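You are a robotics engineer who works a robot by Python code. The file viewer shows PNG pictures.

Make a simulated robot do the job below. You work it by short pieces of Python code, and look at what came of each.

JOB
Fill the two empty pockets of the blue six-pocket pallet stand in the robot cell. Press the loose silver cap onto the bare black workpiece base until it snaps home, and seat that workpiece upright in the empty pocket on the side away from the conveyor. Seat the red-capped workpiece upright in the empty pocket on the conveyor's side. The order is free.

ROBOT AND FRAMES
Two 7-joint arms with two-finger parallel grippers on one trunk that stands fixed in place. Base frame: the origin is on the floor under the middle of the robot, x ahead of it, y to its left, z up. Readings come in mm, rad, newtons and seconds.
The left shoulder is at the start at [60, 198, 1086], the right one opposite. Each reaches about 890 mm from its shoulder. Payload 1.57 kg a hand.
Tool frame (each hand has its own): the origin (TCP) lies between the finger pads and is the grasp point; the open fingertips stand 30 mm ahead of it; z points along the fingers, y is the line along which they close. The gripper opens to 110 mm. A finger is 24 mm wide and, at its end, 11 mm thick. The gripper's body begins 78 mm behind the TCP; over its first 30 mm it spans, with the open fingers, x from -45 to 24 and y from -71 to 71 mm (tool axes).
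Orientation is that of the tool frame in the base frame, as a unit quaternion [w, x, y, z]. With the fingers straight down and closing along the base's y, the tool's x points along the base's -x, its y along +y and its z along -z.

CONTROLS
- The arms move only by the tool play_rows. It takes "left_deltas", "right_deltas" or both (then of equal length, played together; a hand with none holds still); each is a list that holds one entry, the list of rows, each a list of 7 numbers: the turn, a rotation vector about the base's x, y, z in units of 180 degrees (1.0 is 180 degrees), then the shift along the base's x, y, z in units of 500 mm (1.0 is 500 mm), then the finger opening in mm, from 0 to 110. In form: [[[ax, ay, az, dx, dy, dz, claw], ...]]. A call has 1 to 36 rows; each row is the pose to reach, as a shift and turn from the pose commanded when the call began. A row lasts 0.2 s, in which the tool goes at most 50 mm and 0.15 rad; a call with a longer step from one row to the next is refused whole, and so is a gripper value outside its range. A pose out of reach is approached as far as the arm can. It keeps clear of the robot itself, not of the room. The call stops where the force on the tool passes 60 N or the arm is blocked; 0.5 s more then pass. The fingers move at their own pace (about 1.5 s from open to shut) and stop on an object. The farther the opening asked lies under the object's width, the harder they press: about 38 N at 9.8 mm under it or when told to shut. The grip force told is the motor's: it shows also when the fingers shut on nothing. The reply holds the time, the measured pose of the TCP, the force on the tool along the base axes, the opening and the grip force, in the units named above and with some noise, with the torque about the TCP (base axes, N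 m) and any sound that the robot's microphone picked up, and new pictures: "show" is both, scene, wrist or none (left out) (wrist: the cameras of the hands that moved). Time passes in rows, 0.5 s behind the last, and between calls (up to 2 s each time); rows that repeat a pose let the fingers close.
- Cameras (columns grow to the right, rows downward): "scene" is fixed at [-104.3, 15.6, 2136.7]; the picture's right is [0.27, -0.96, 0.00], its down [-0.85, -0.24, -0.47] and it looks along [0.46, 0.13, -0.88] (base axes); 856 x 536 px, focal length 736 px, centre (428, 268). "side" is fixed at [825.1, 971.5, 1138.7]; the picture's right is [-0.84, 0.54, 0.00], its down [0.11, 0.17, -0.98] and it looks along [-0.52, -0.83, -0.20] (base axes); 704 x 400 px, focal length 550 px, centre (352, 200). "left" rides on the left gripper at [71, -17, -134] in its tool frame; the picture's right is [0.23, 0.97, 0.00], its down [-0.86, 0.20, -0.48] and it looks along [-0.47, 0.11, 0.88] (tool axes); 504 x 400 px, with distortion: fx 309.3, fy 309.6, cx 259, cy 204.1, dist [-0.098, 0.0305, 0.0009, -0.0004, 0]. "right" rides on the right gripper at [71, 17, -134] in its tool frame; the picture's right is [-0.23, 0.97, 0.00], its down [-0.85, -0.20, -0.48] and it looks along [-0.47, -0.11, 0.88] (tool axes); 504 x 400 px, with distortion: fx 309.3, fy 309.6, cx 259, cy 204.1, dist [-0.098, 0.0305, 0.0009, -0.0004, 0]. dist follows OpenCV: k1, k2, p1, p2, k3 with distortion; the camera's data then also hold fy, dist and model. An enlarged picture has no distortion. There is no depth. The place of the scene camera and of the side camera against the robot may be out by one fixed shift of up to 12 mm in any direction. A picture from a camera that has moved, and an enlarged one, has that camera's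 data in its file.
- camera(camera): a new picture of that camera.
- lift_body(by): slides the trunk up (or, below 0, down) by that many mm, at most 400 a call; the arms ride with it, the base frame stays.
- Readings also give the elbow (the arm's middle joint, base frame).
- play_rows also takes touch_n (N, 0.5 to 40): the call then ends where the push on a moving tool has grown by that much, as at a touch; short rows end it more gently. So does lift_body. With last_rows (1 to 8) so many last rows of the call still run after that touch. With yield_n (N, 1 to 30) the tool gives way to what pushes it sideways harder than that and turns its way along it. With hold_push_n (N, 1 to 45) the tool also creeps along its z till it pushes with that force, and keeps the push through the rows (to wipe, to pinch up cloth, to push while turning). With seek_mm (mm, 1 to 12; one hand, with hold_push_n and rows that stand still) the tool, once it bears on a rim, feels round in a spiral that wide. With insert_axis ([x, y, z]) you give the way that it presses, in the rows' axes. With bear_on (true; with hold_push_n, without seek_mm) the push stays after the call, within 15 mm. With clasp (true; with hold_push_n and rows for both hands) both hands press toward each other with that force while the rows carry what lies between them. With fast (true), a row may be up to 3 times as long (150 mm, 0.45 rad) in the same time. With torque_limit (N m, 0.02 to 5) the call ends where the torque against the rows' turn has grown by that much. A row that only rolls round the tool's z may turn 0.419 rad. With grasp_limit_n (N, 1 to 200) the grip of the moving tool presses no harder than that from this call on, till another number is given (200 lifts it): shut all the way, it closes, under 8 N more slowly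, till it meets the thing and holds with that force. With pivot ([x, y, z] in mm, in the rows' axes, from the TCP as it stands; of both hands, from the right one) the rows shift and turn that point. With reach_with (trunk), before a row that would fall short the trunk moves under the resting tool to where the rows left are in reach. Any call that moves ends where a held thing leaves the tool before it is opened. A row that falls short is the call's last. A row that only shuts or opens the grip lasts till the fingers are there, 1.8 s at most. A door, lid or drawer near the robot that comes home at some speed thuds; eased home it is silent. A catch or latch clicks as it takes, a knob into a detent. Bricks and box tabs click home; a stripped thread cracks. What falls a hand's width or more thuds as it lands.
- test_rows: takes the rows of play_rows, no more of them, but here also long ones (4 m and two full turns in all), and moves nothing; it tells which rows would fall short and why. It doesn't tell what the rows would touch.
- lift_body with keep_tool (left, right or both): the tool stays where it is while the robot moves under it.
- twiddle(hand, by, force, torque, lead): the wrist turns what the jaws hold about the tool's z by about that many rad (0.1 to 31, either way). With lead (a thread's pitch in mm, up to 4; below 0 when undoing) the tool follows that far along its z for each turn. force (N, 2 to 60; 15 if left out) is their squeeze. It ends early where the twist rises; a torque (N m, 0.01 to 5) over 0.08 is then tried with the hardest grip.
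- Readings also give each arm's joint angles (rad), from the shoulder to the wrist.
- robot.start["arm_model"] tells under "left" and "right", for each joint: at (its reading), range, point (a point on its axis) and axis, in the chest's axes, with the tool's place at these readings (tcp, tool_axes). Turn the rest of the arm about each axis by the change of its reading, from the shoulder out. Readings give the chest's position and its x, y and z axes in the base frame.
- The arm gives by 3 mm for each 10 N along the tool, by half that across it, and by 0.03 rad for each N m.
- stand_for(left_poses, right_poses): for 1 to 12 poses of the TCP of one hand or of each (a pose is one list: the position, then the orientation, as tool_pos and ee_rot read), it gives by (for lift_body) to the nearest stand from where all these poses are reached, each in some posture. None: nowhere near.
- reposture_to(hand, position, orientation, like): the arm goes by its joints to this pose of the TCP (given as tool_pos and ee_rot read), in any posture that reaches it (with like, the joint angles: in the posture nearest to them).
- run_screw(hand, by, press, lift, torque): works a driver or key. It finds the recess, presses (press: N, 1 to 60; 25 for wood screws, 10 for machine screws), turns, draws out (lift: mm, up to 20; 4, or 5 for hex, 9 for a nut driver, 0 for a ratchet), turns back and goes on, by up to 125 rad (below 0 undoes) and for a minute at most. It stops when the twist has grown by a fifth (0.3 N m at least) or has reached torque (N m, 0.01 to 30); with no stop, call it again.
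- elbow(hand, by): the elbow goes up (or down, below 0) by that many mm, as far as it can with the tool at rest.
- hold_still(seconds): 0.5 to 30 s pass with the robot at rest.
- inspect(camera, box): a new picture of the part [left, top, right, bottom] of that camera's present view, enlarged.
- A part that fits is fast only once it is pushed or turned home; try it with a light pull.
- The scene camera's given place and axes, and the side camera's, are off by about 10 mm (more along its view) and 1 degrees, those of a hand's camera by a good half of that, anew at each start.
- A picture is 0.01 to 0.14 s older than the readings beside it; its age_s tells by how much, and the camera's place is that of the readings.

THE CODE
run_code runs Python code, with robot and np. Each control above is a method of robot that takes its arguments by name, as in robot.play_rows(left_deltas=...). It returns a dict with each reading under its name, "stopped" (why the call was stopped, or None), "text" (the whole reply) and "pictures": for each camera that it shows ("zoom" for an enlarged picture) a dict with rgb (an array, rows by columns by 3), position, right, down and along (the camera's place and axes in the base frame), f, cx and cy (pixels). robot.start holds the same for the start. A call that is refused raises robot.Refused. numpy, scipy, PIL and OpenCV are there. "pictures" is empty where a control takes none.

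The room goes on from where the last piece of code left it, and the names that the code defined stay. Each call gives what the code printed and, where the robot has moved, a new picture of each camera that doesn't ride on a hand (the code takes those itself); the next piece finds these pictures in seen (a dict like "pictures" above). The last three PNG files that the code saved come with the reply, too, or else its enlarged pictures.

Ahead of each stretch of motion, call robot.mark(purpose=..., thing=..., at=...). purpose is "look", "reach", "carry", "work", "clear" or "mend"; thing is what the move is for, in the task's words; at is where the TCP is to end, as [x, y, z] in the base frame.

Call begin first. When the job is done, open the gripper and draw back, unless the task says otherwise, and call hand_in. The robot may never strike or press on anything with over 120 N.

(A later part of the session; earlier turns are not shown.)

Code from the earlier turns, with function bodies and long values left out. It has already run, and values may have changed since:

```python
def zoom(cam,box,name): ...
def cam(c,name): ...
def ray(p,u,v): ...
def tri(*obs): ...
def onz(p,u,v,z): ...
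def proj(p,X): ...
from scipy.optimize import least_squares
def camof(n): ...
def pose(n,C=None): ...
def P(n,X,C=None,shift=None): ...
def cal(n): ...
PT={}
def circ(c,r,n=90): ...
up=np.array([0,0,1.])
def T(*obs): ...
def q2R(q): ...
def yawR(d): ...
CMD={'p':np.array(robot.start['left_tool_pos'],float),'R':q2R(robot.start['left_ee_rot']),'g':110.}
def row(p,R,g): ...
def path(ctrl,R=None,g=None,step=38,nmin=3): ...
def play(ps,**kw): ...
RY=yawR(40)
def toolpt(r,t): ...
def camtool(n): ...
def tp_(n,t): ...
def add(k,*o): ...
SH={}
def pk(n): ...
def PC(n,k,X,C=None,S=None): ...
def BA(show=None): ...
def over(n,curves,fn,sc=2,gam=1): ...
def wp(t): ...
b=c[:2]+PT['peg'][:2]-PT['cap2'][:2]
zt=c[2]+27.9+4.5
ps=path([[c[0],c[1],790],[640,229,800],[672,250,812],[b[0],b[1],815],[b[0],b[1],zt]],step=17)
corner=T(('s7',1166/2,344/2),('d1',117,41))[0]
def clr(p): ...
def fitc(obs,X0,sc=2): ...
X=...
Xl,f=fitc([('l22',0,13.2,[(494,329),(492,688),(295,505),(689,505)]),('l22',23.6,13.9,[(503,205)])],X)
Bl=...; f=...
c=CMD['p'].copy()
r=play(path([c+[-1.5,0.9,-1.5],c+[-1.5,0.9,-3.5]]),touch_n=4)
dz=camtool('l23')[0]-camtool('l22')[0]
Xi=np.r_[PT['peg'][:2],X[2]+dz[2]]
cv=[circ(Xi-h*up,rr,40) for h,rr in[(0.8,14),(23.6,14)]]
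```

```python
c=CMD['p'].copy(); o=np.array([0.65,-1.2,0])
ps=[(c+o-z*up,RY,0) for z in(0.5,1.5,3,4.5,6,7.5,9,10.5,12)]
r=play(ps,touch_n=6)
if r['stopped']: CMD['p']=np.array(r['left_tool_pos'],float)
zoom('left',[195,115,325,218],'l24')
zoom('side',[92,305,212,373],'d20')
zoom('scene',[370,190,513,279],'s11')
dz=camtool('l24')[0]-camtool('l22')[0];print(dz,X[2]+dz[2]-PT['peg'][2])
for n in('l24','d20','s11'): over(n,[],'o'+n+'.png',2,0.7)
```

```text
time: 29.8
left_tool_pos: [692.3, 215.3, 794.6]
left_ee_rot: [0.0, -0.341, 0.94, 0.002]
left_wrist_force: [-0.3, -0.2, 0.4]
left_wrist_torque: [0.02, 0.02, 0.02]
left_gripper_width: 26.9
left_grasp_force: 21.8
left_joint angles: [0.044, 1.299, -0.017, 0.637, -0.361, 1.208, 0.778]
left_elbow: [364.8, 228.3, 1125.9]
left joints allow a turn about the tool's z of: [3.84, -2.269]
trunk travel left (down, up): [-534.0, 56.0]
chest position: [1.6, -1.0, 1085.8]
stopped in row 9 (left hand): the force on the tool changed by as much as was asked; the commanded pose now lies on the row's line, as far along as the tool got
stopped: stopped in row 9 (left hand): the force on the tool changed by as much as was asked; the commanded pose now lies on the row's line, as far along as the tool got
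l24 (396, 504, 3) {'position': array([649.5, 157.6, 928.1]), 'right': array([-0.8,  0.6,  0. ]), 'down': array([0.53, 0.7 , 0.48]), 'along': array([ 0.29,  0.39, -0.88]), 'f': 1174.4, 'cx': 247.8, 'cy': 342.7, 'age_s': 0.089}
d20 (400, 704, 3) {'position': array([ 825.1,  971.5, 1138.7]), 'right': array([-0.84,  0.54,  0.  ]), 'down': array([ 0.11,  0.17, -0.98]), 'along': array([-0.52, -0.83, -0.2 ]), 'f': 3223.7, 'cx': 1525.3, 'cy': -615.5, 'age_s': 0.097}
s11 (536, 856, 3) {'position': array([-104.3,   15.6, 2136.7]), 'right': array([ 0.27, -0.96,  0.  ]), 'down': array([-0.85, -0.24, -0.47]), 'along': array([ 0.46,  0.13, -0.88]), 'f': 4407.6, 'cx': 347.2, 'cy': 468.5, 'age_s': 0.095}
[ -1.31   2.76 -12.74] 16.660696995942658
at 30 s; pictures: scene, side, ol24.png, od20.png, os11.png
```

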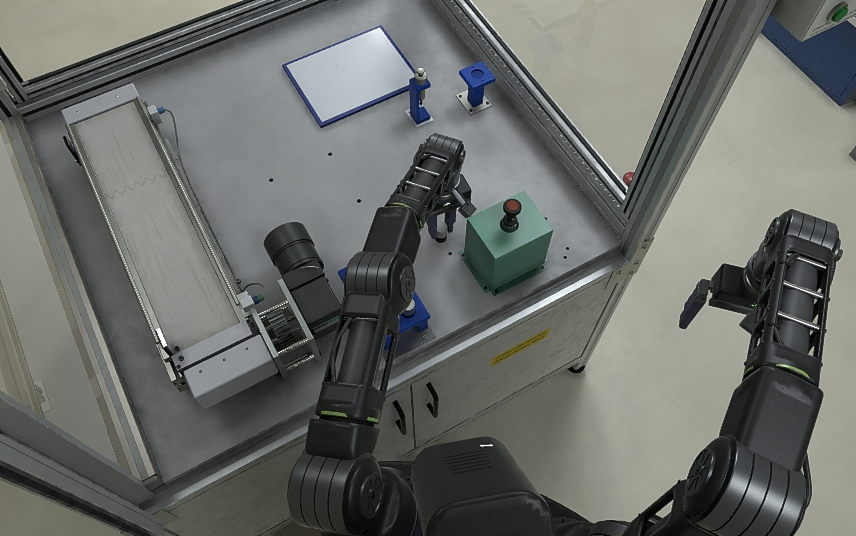

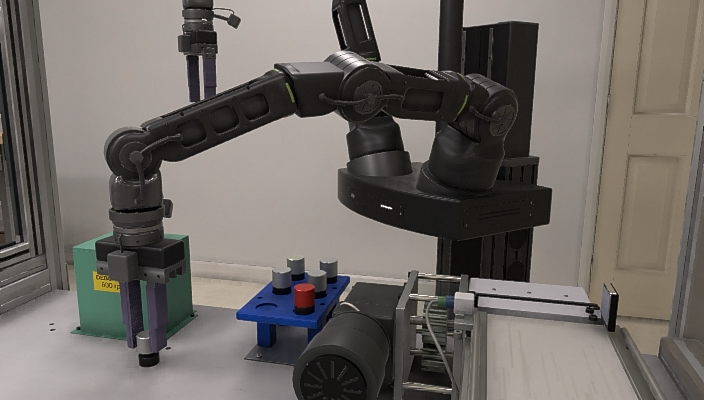

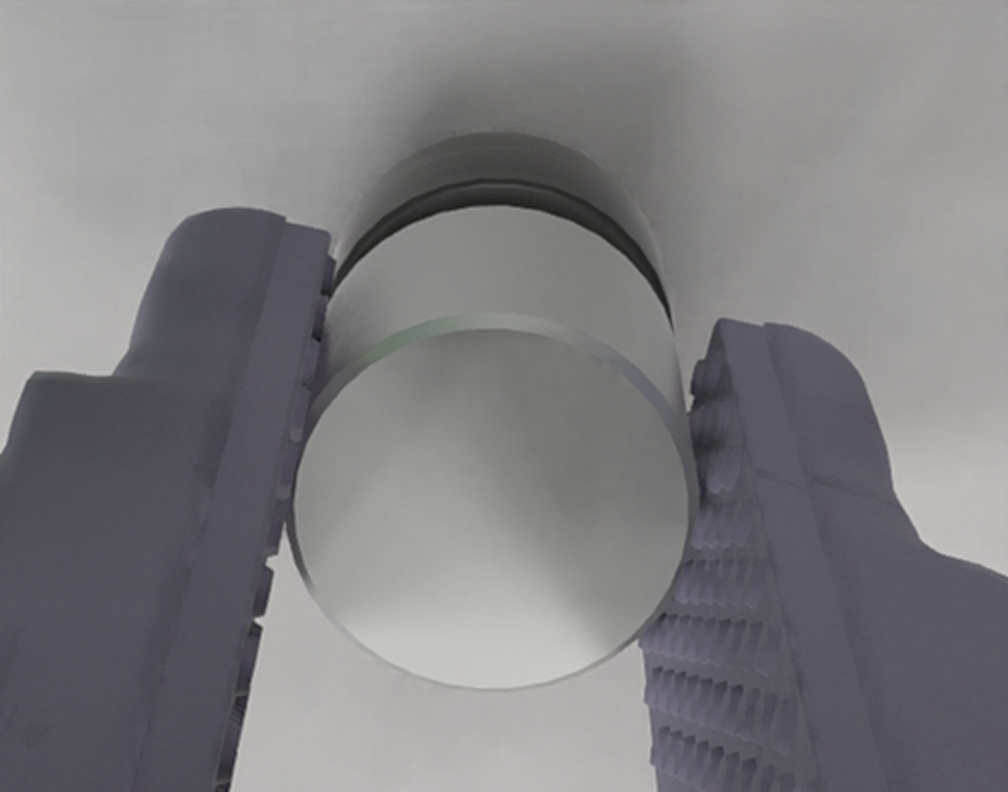

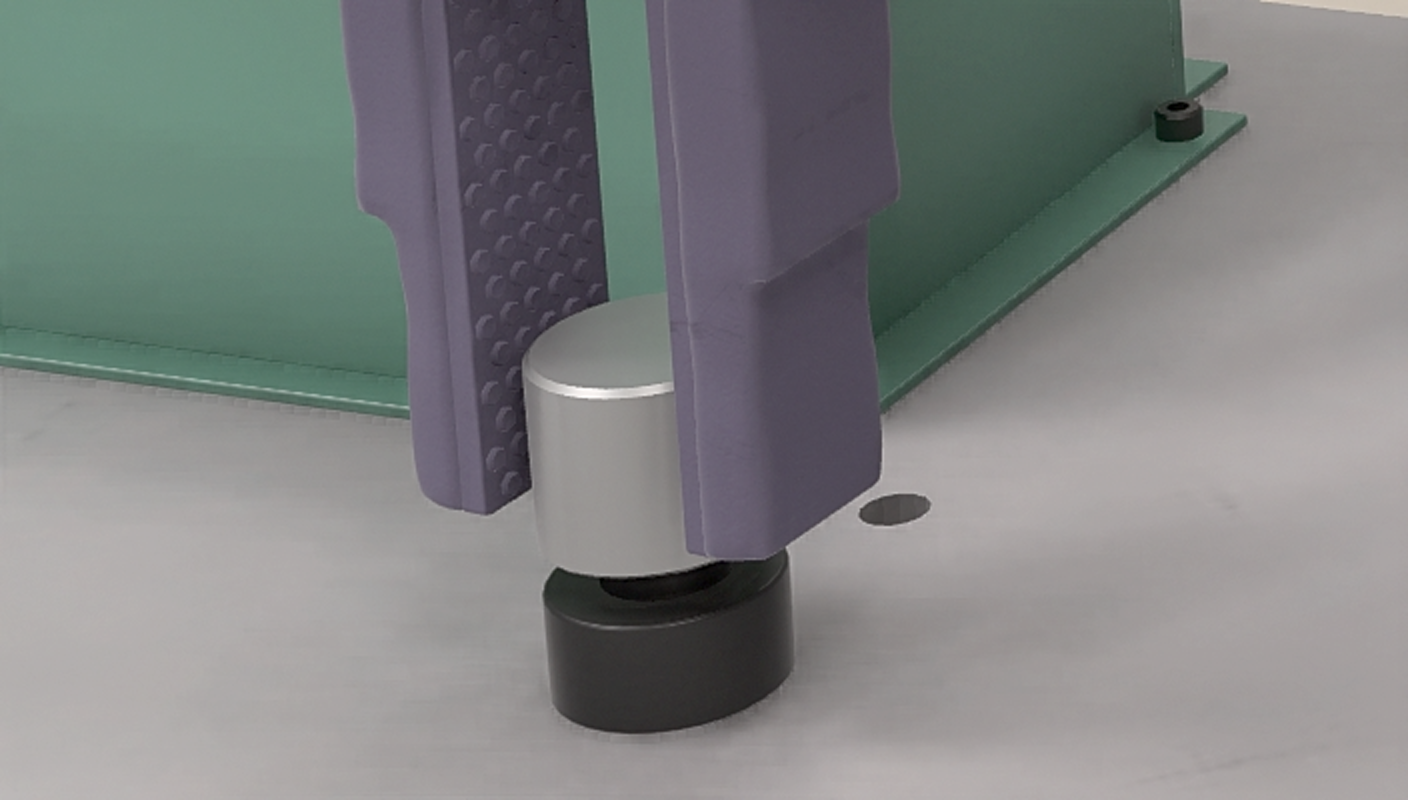

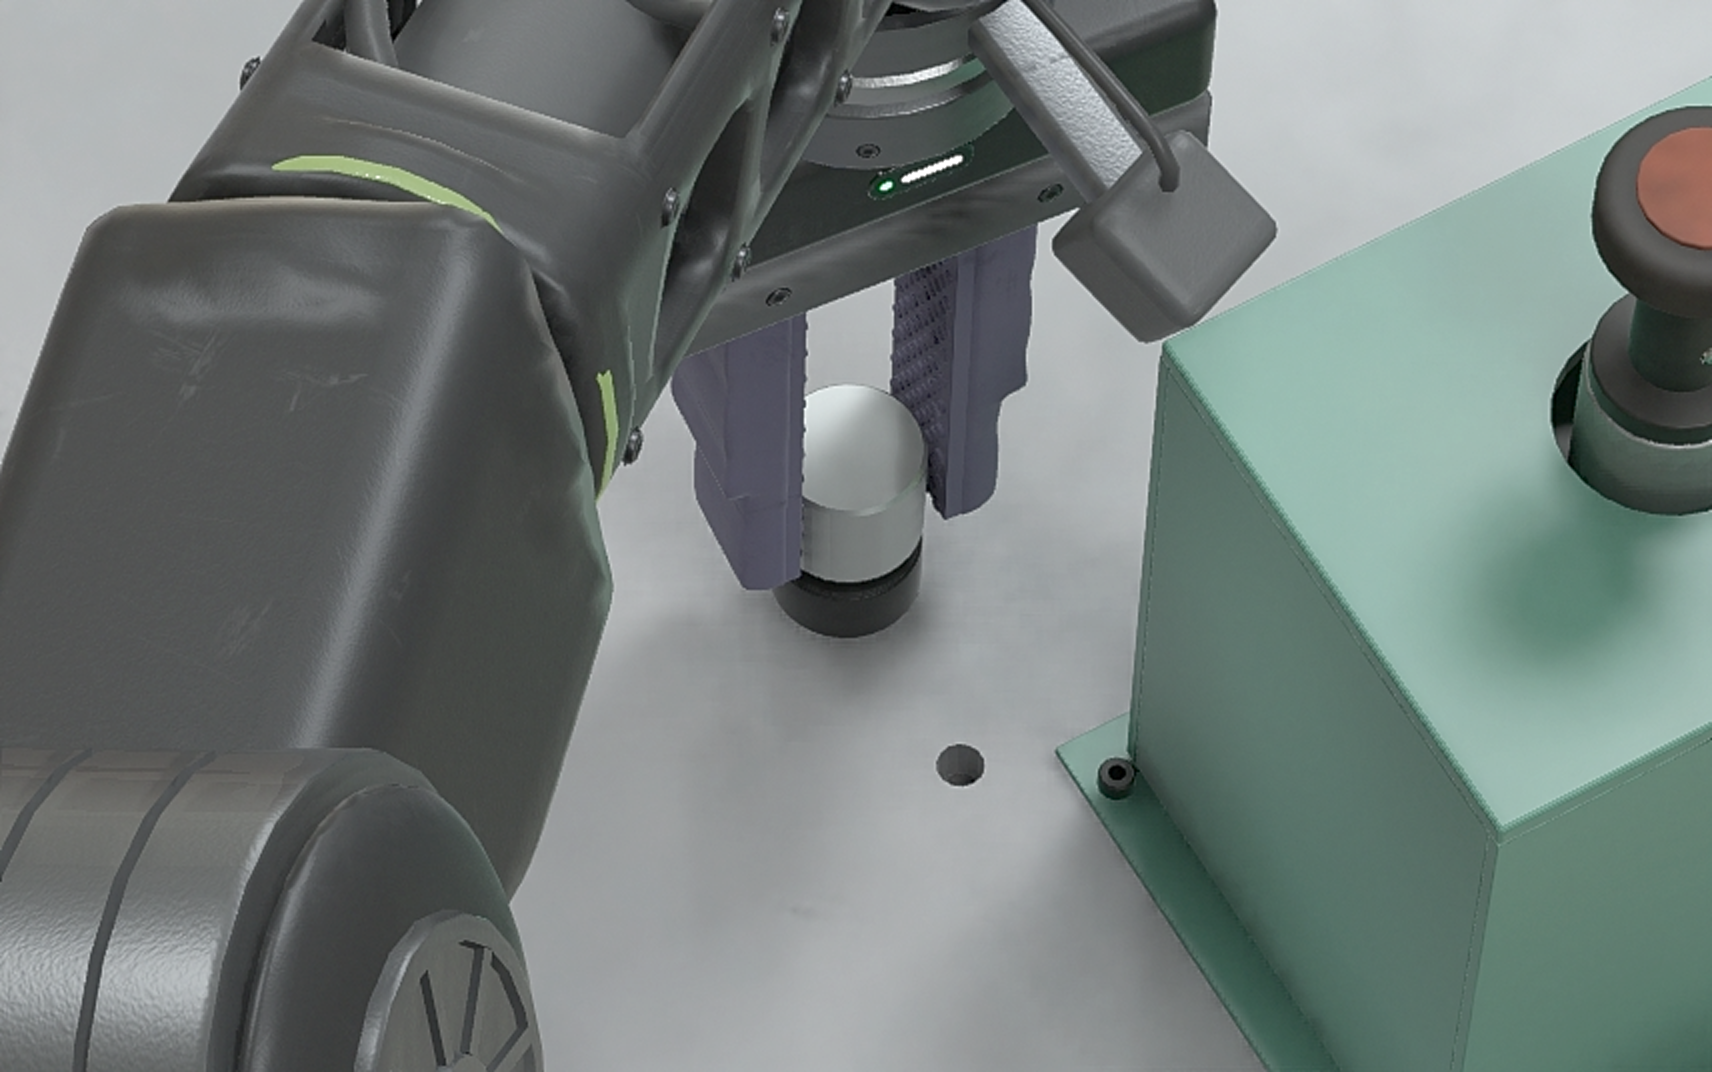

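```python
CMD['p']=np.array([691.8,214.83,794.6]); c=CMD['p'].copy()
ps=[(c-z*up,RY,0) for z in(0.5,2,4,6,8,10,12,14,15.5,17,18)]
r=play(ps,touch_n=35,grasp_limit_n=200)
if r['stopped']: CMD['p'][2]=r['left_tool_pos'][2]
zoom('left',[195,115,325,218],'l25')
zoom('side',[92,305,212,373],'d21')
dz=camtool('l25')[0]-camtool('l22')[0];print(dz,X[2]+dz[2]-PT['peg'][2])
for n in('l25','d21'): over(n,[],n+'.png',2,0.7)
```

```text
time: 32.3
left_tool_pos: [693.9, 214.9, 787.8]
left_ee_rot: [0.001, -0.342, 0.94, 0.002]
left_wrist_force: [-3.0, 2.0, 22.8]
left_wrist_torque: [0.03, 0.13, -0.02]
left_gripper_width: 27.0
left_grasp_force: 37.1
left_joint angles: [0.047, 1.326, -0.019, 0.611, -0.361, 1.206, 0.775]
left_elbow: [368.3, 225.7, 1120.3]
left joints allow a turn about the tool's z of: [3.84, -2.269]
trunk travel left (down, up): [-534.0, 56.0]
chest position: [0.2, -0.8, 1086.1]
heard: snap
stopped: None
l25 (396, 504, 3) {'position': array([649.2, 156.8, 920.6]), 'right': array([-0.8,  0.6,  0. ]), 'down': array([0.53, 0.7 , 0.48]), 'along': array([ 0.29,  0.39, -0.87]), 'f': 1174.4, 'cx': 247.8, 'cy': 342.7, 'age_s': 0.078}
d21 (400, 704, 3) {'position': array([ 825.1,  971.5, 1138.7]), 'right': array([-0.84,  0.54,  0.  ]), 'down': array([ 0.11,  0.17, -0.98]), 'along': array([-0.52, -0.83, -0.2 ]), 'f': 3223.7, 'cx': 1525.3, 'cy': -615.5, 'age_s': 0.085}
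[ -1.27   2.34 -19.95] 9.444770661413031
at 32 s; pictures: scene, side, l25.png, d21.png
```

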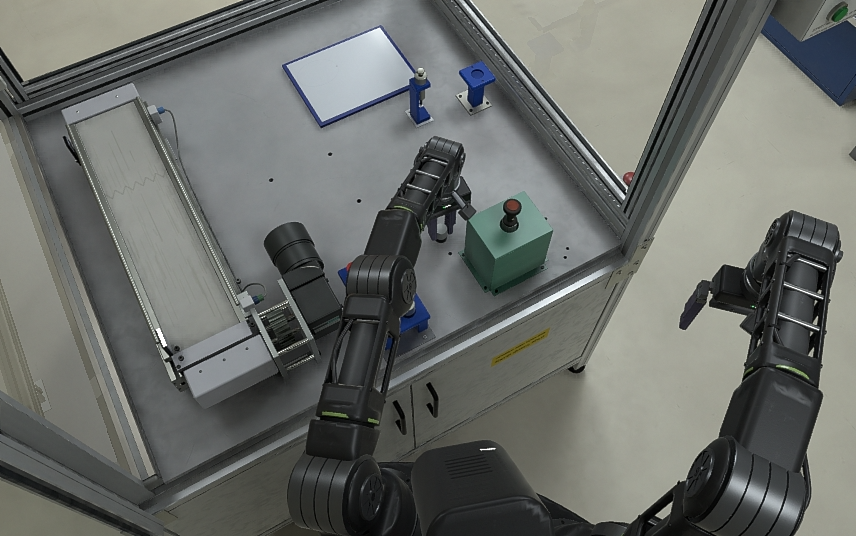

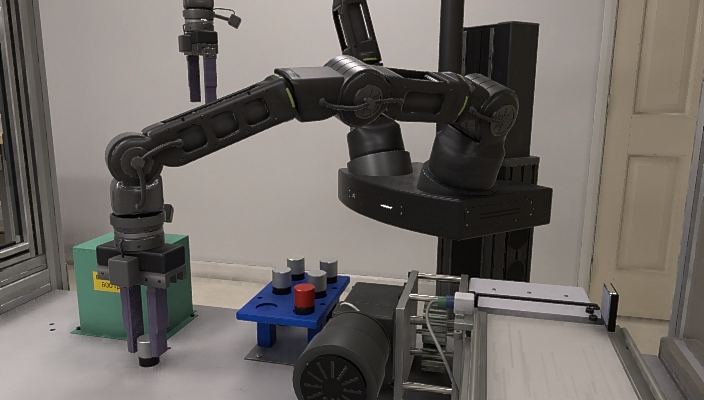

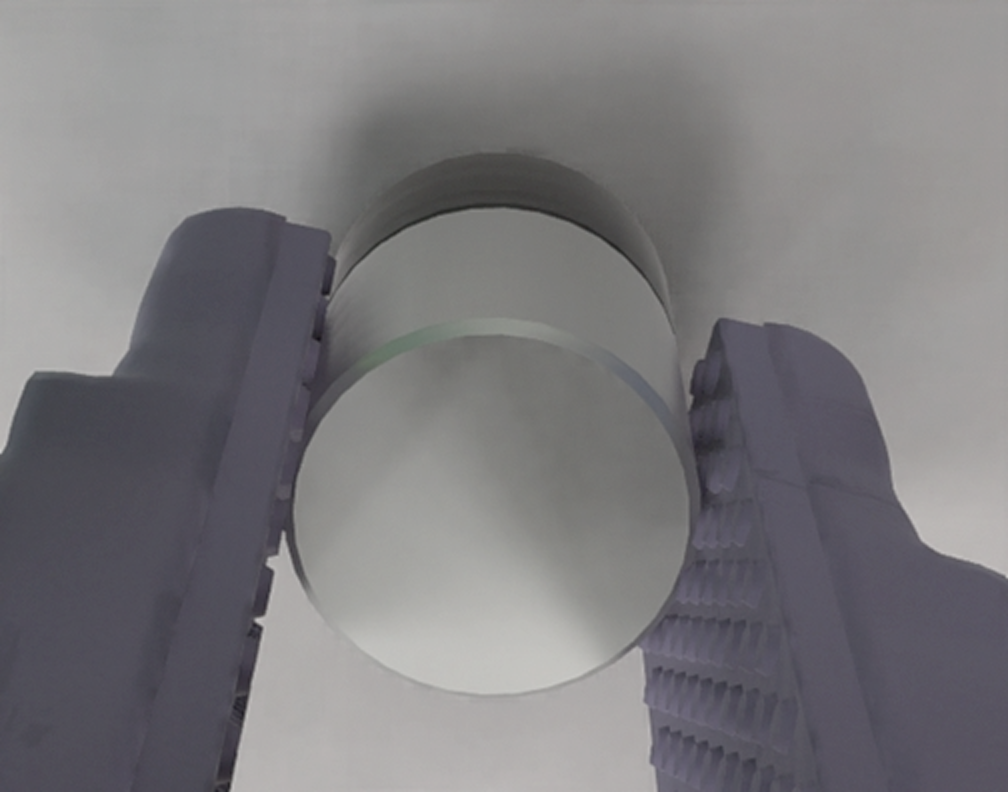

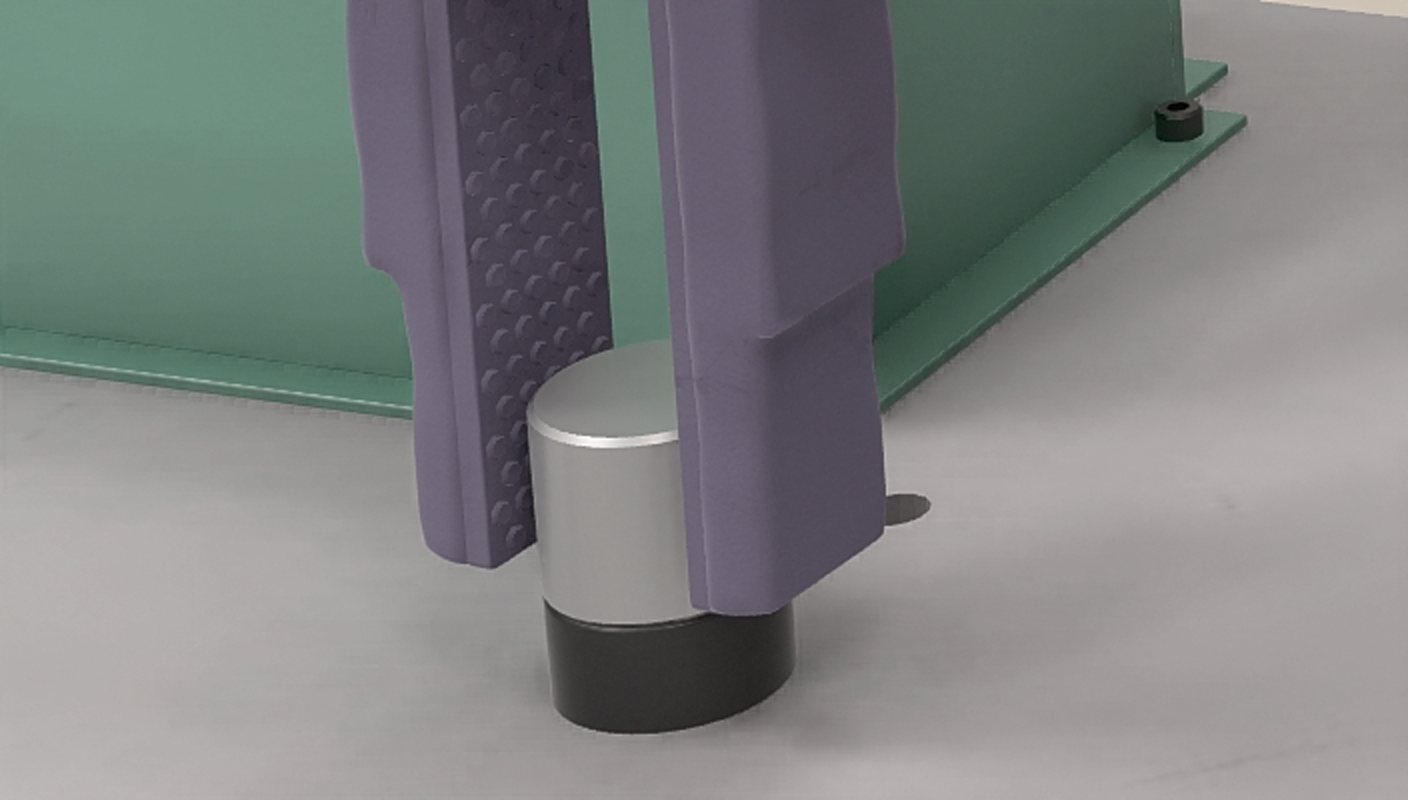

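```python
c=CMD['p'].copy()
robot.mark(purpose='carry',thing='silver-capped workpiece',at=[551.,306.,870.])
r=play(path([[c[0],c[1],803]],step=10),grasp_limit_n=22)
zoom('left',[195,115,325,218],'l26')
zoom('side',[92,305,212,373],'d22')
print(camtool('l26')[0],CMD['p'])
```

```text
time: 33.4
left_tool_pos: [693.3, 216.0, 802.8]
left_ee_rot: [0.0, -0.342, 0.94, 0.0]
left_wrist_force: [0.5, 0.0, -0.3]
left_wrist_torque: [-0.01, 0.05, -0.03]
left_gripper_width: 27.1
left_grasp_force: 23.2
left_joint angles: [0.042, 1.274, -0.019, 0.663, -0.354, 1.208, 0.778]
left_elbow: [365.1, 228.3, 1133.6]
left joints allow a turn about the tool's z of: [3.84, -2.443]
trunk travel left (down, up): [-534.0, 56.0]
chest position: [2.8, -1.1, 1085.8]
stopped: None
l26 (396, 504, 3) {'position': array([649.6, 158.1, 935.2]), 'right': array([-0.8,  0.6,  0. ]), 'down': array([0.53, 0.7 , 0.48]), 'along': array([ 0.29,  0.38, -0.88]), 'f': 1174.4, 'cx': 247.8, 'cy': 342.7, 'age_s': 0.082}
d22 (400, 704, 3) {'position': array([ 825.1,  971.5, 1138.7]), 'right': array([-0.84,  0.54,  0.  ]), 'down': array([ 0.11,  0.17, -0.98]), 'along': array([-0.52, -0.83, -0.2 ]), 'f': 3223.7, 'cx': 1525.3, 'cy': -615.5, 'age_s': 0.09}
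[693.24 216.97 801.35] [691.8  214.83 803.  ]
at 33 s; pictures: scene, side, l26.png, d22.png
```

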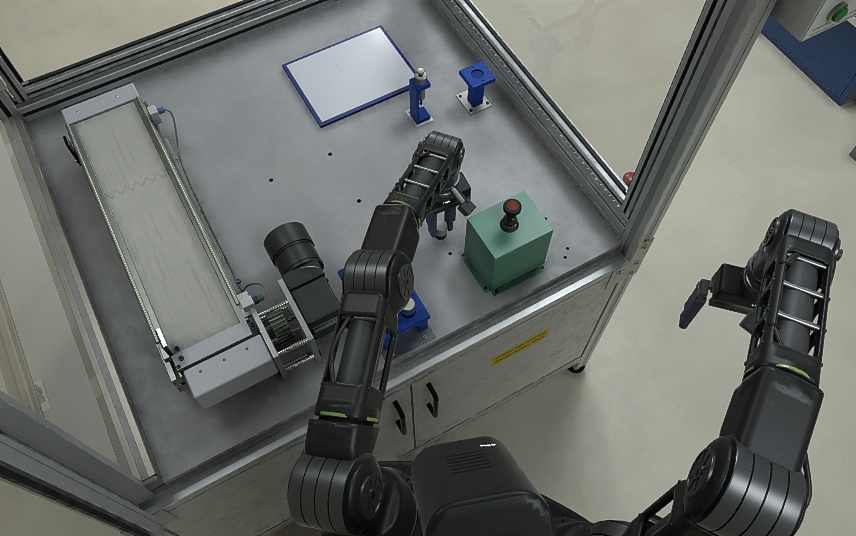

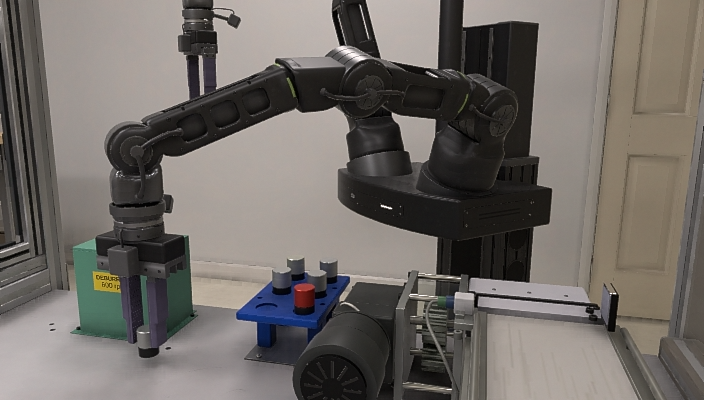

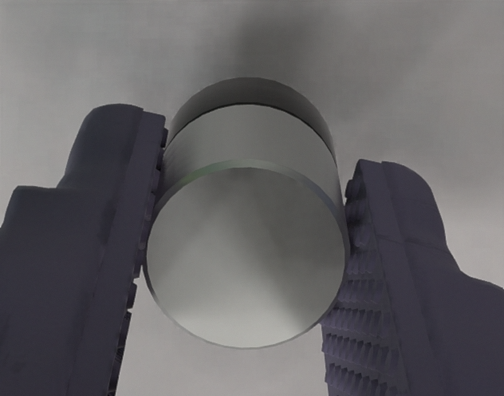

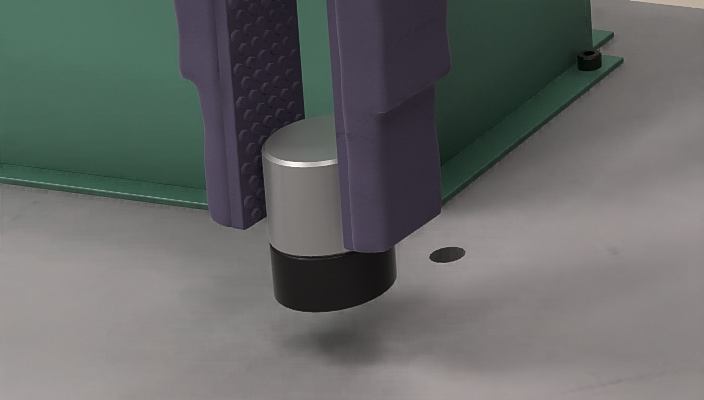

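```python
a=PT['pA'][:2]-np.array([1.3,0.3])
ps=path([[682,228,872],[622,272,908],[a[0],a[1],905],[a[0],a[1],881]],step=24)
print(np.array([np.r_[p,clr(p)] for p,_,_ in ps]))
assert min(clr(p) for p,_,_ in ps)>15
r=play(ps)
zoom('left',[195,115,325,218],'l27')
zoom('side',[214,258,334,326],'d23')
zoom('scene',[310,215,453,304],'s12')
p,R=camtool('l27');print(p,CMD['p'])
Xi=np.r_[PT['pA'][:2],p[2]-9.6]
for n in('l27','d23','s12'): over(n,wp(Xi)+[circ(PT['pA'],15,40)],'o'+n+'.png',2,0.7)
```

```text
[[691.37 215.4  805.93  31.77]
 [690.02 217.09 814.15  34.09]
 [687.5  219.99 826.71  40.58]
 [683.28 224.34 842.51  51.8 ]
 [676.55 230.56 860.12  66.24]
 [666.11 239.25 877.34  81.44]
 [651.01 250.72 890.59  96.  ]
 [632.86 263.13 899.28 110.16]
 [613.49 274.77 904.66 124.38]
 [594.15 284.99 906.59 137.63]
 [576.24 293.5  905.53 149.07]
 [561.61 300.38 900.78 156.79]
 [552.94 304.45 892.05 158.41]
 [550.63 305.54 884.01 155.89]
 [550.48 305.61 881.   154.43]]
time: 36.9
left_tool_pos: [550.6, 305.8, 879.6]
left_ee_rot: [-0.002, -0.342, 0.94, -0.001]
left_wrist_force: [-0.1, -0.6, -0.1]
left_wrist_torque: [-0.02, -0.03, -0.01]
left_gripper_width: 27.1
left_grasp_force: 23.2
left_joint angles: [0.12, 0.597, -0.077, 1.58, -0.375, 0.937, 0.735]
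left_elbow: [259.9, 302.9, 1299.7]
left joints allow a turn about the tool's z of: [4.014, -3.142]
trunk travel left (down, up): [-534.0, 56.0]
chest position: [2.3, -0.8, 1085.8]
stopped: None
l27 (396, 504, 3) {'position': array([ 509.3,  247.9, 1013.7]), 'right': array([-0.8,  0.6,  0. ]), 'down': array([0.53, 0.7 , 0.47]), 'along': array([ 0.28,  0.38, -0.88]), 'f': 1174.4, 'cx': 247.8, 'cy': 342.7, 'age_s': 0.083}
d23 (400, 704, 3) {'position': array([ 825.1,  971.5, 1138.7]), 'right': array([-0.84,  0.54,  0.  ]), 'down': array([ 0.11,  0.17, -0.98]), 'along': array([-0.52, -0.83, -0.2 ]), 'f': 3223.7, 'cx': 809.6, 'cy': -339.7, 'age_s': 0.091}
s12 (536, 856, 3) {'position': array([-104.3,   15.6, 2136.7]), 'right': array([ 0.27, -0.96,  0.  ]), 'down': array([-0.85, -0.24, -0.47]), 'along': array([ 0.46,  0.13, -0.88]), 'f': 4407.6, 'cx': 706.3, 'cy': 318.9, 'age_s': 0.088}
[552.39 306.43 879.52] [550.48 305.61 881.  ]
at 37 s; pictures: scene, side, ol27.png, od23.png, os12.png
```

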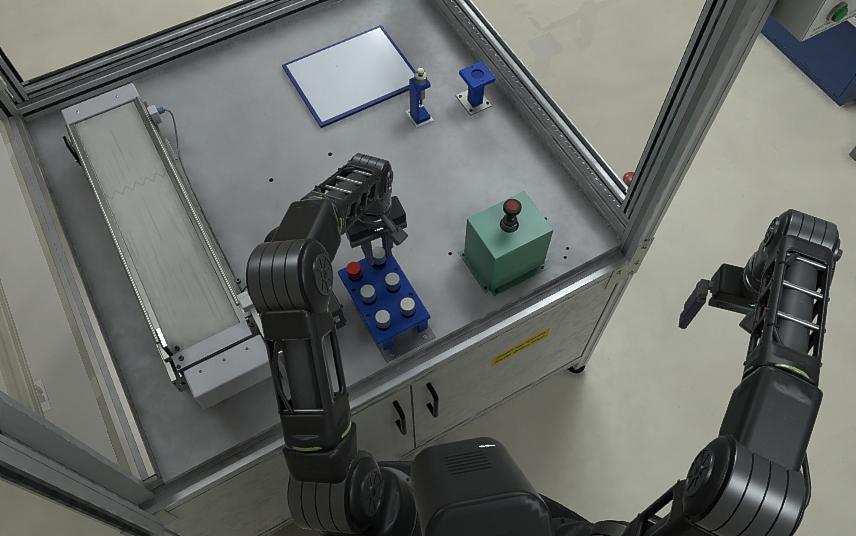

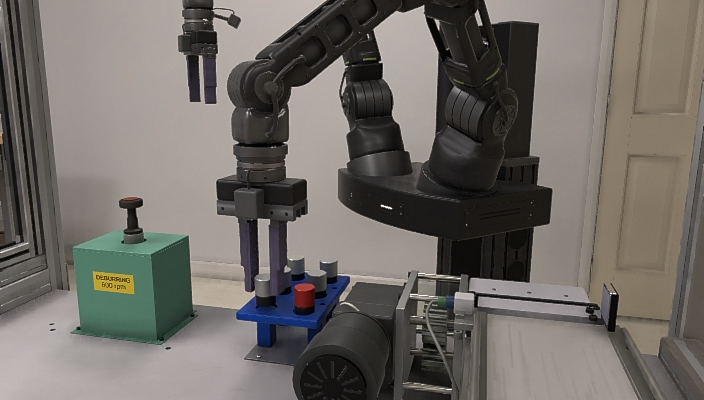

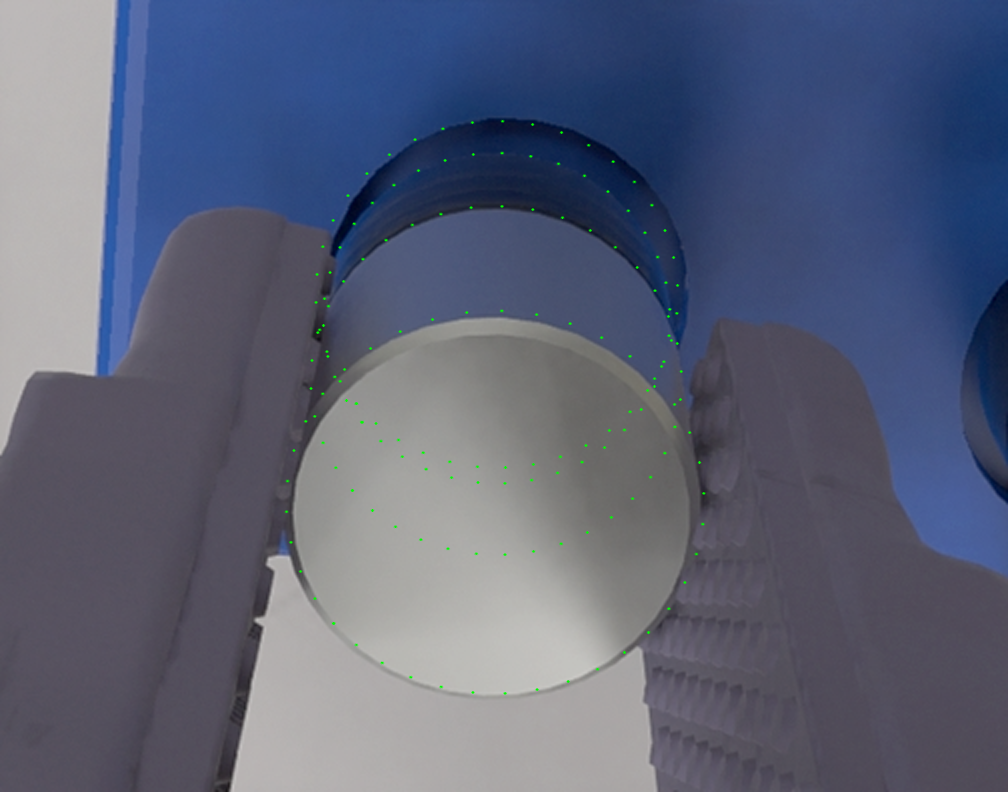

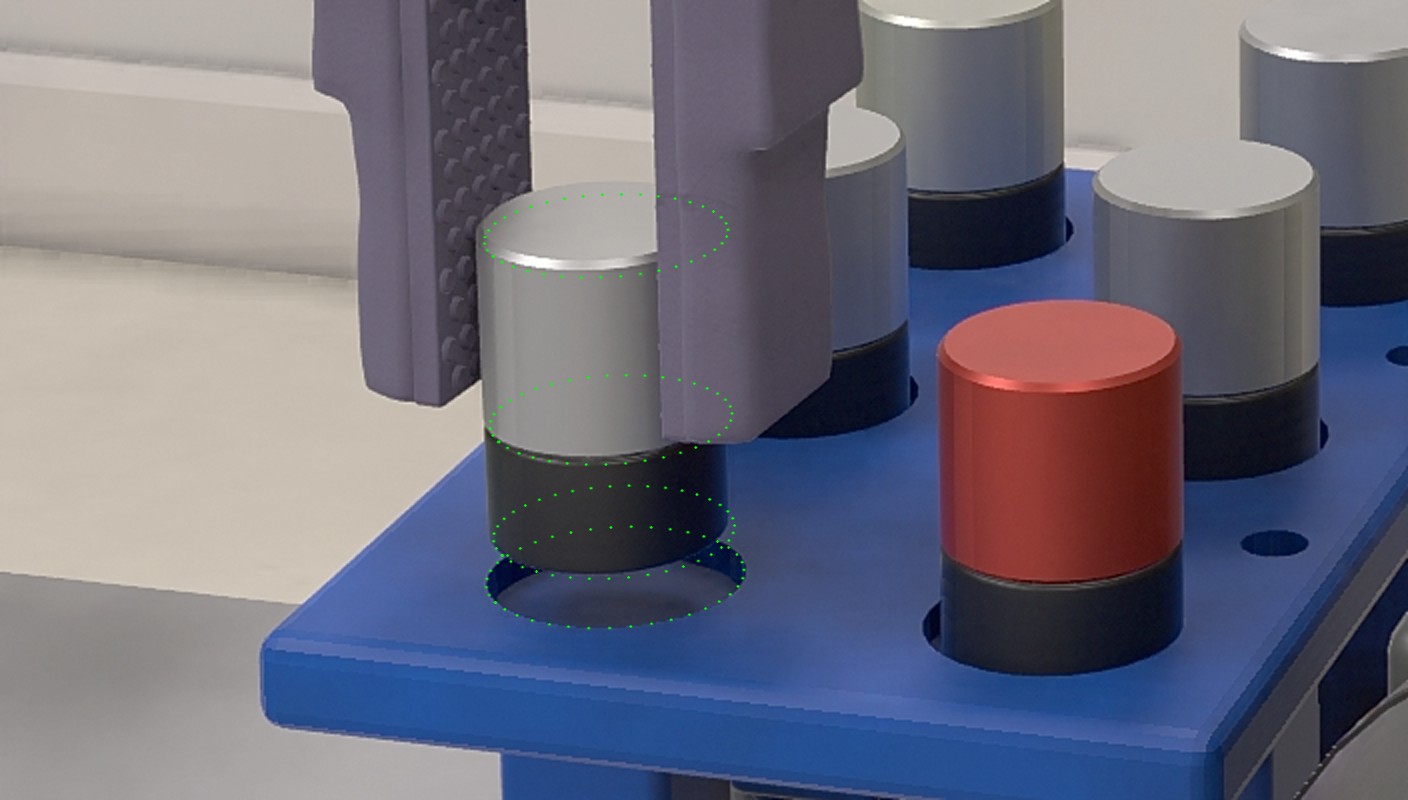

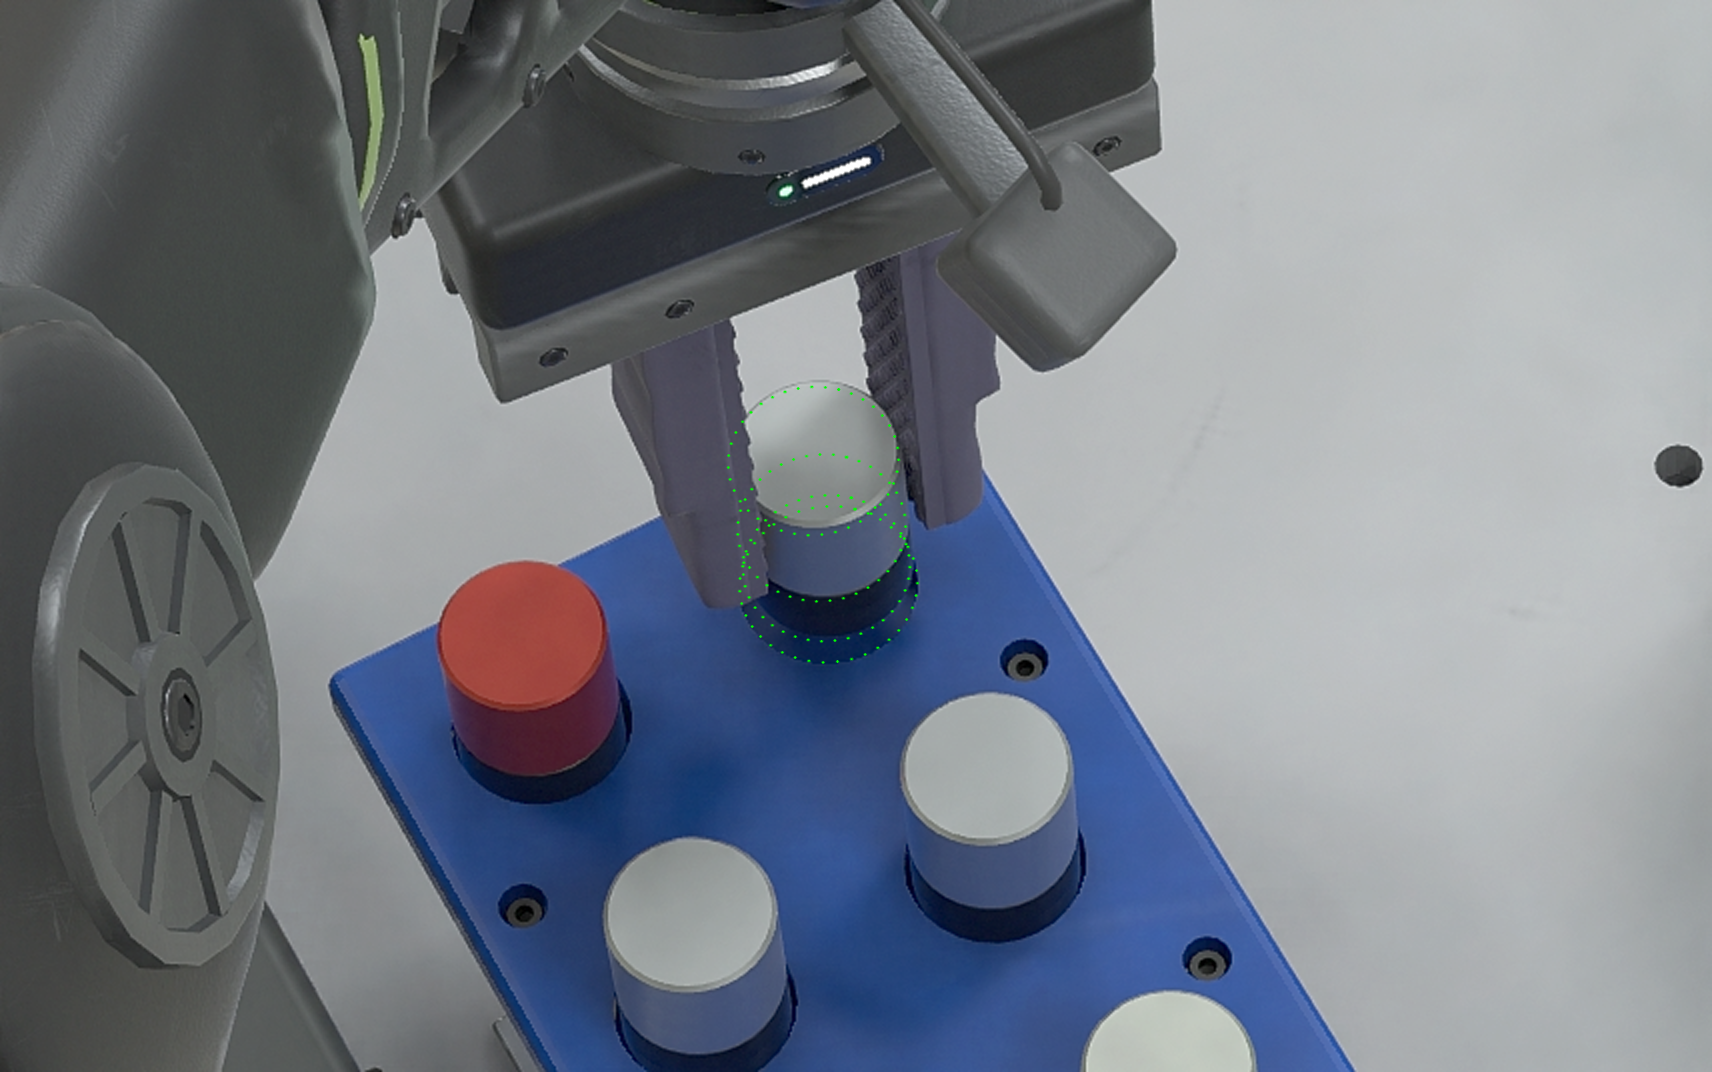

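```python
c=CMD['p'].copy(); o=np.array([-0.3,0.1,0])
ps=[(c+o-z*up,RY,0) for z in(2,4.5,7,9,11,12.5,13.5)]
r=play(ps,touch_n=5)
if r['stopped']: CMD['p'][2]=r['left_tool_pos'][2]
zoom('side',[214,258,334,326],'d24')
zoom('scene',[310,215,453,304],'s13')
zoom('left',[195,115,325,218],'l28')
seat=np.r_[PT['pA'][:2],PT['w1'][2]]
for n in('d24','s13'): over(n,wp(seat)[:2]+[circ(PT['pA'],15,40)],'o'+n+'.png',2,0.7)
```

```text
time: 38.9
left_tool_pos: [550.7, 306.2, 870.6]
left_ee_rot: [-0.001, -0.342, 0.94, 0.0]
left_wrist_force: [-0.4, 0.7, 0.4]
left_wrist_torque: [-0.01, -0.01, -0.06]
left_gripper_width: 27.1
left_grasp_force: 23.2
left_joint angles: [0.124, 0.611, -0.08, 1.59, -0.377, 0.913, 0.737]
left_elbow: [263.5, 303.8, 1295.7]
left joints allow a turn about the tool's z of: [4.014, -3.142]
trunk travel left (down, up): [-534.0, 56.0]
chest position: [1.7, 1.4, 1085.9]
stopped in row 7 (left hand): the force on the tool changed by as much as was asked; the commanded pose now lies on the row's line, as far along as the tool got
stopped: stopped in row 7 (left hand): the force on the tool changed by as much as was asked; the commanded pose now lies on the row's line, as far along as the tool got
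d24 (400, 704, 3) {'position': array([ 825.1,  971.5, 1138.7]), 'right': array([-0.84,  0.54,  0.  ]), 'down': array([ 0.11,  0.17, -0.98]), 'along': array([-0.52, -0.83, -0.2 ]), 'f': 3223.7, 'cx': 809.6, 'cy': -339.7, 'age_s': 0.084}
s13 (536, 856, 3) {'position': array([-104.3,   15.6, 2136.7]), 'right': array([ 0.27, -0.96,  0.  ]), 'down': array([-0.85, -0.24, -0.47]), 'along': array([ 0.46,  0.13, -0.88]), 'f': 4407.6, 'cx': 706.3, 'cy': 318.9, 'age_s': 0.082}
l28 (396, 504, 3) {'position': array([ 507.8,  248.4, 1004.6]), 'right': array([-0.8,  0.6,  0. ]), 'down': array([0.53, 0.7 , 0.48]), 'along': array([ 0.28,  0.38, -0.88]), 'f': 1174.4, 'cx': 247.8, 'cy': 342.7, 'age_s': 0.076}
at 39 s; pictures: scene, side, l28.png, od24.png, os13.png
```

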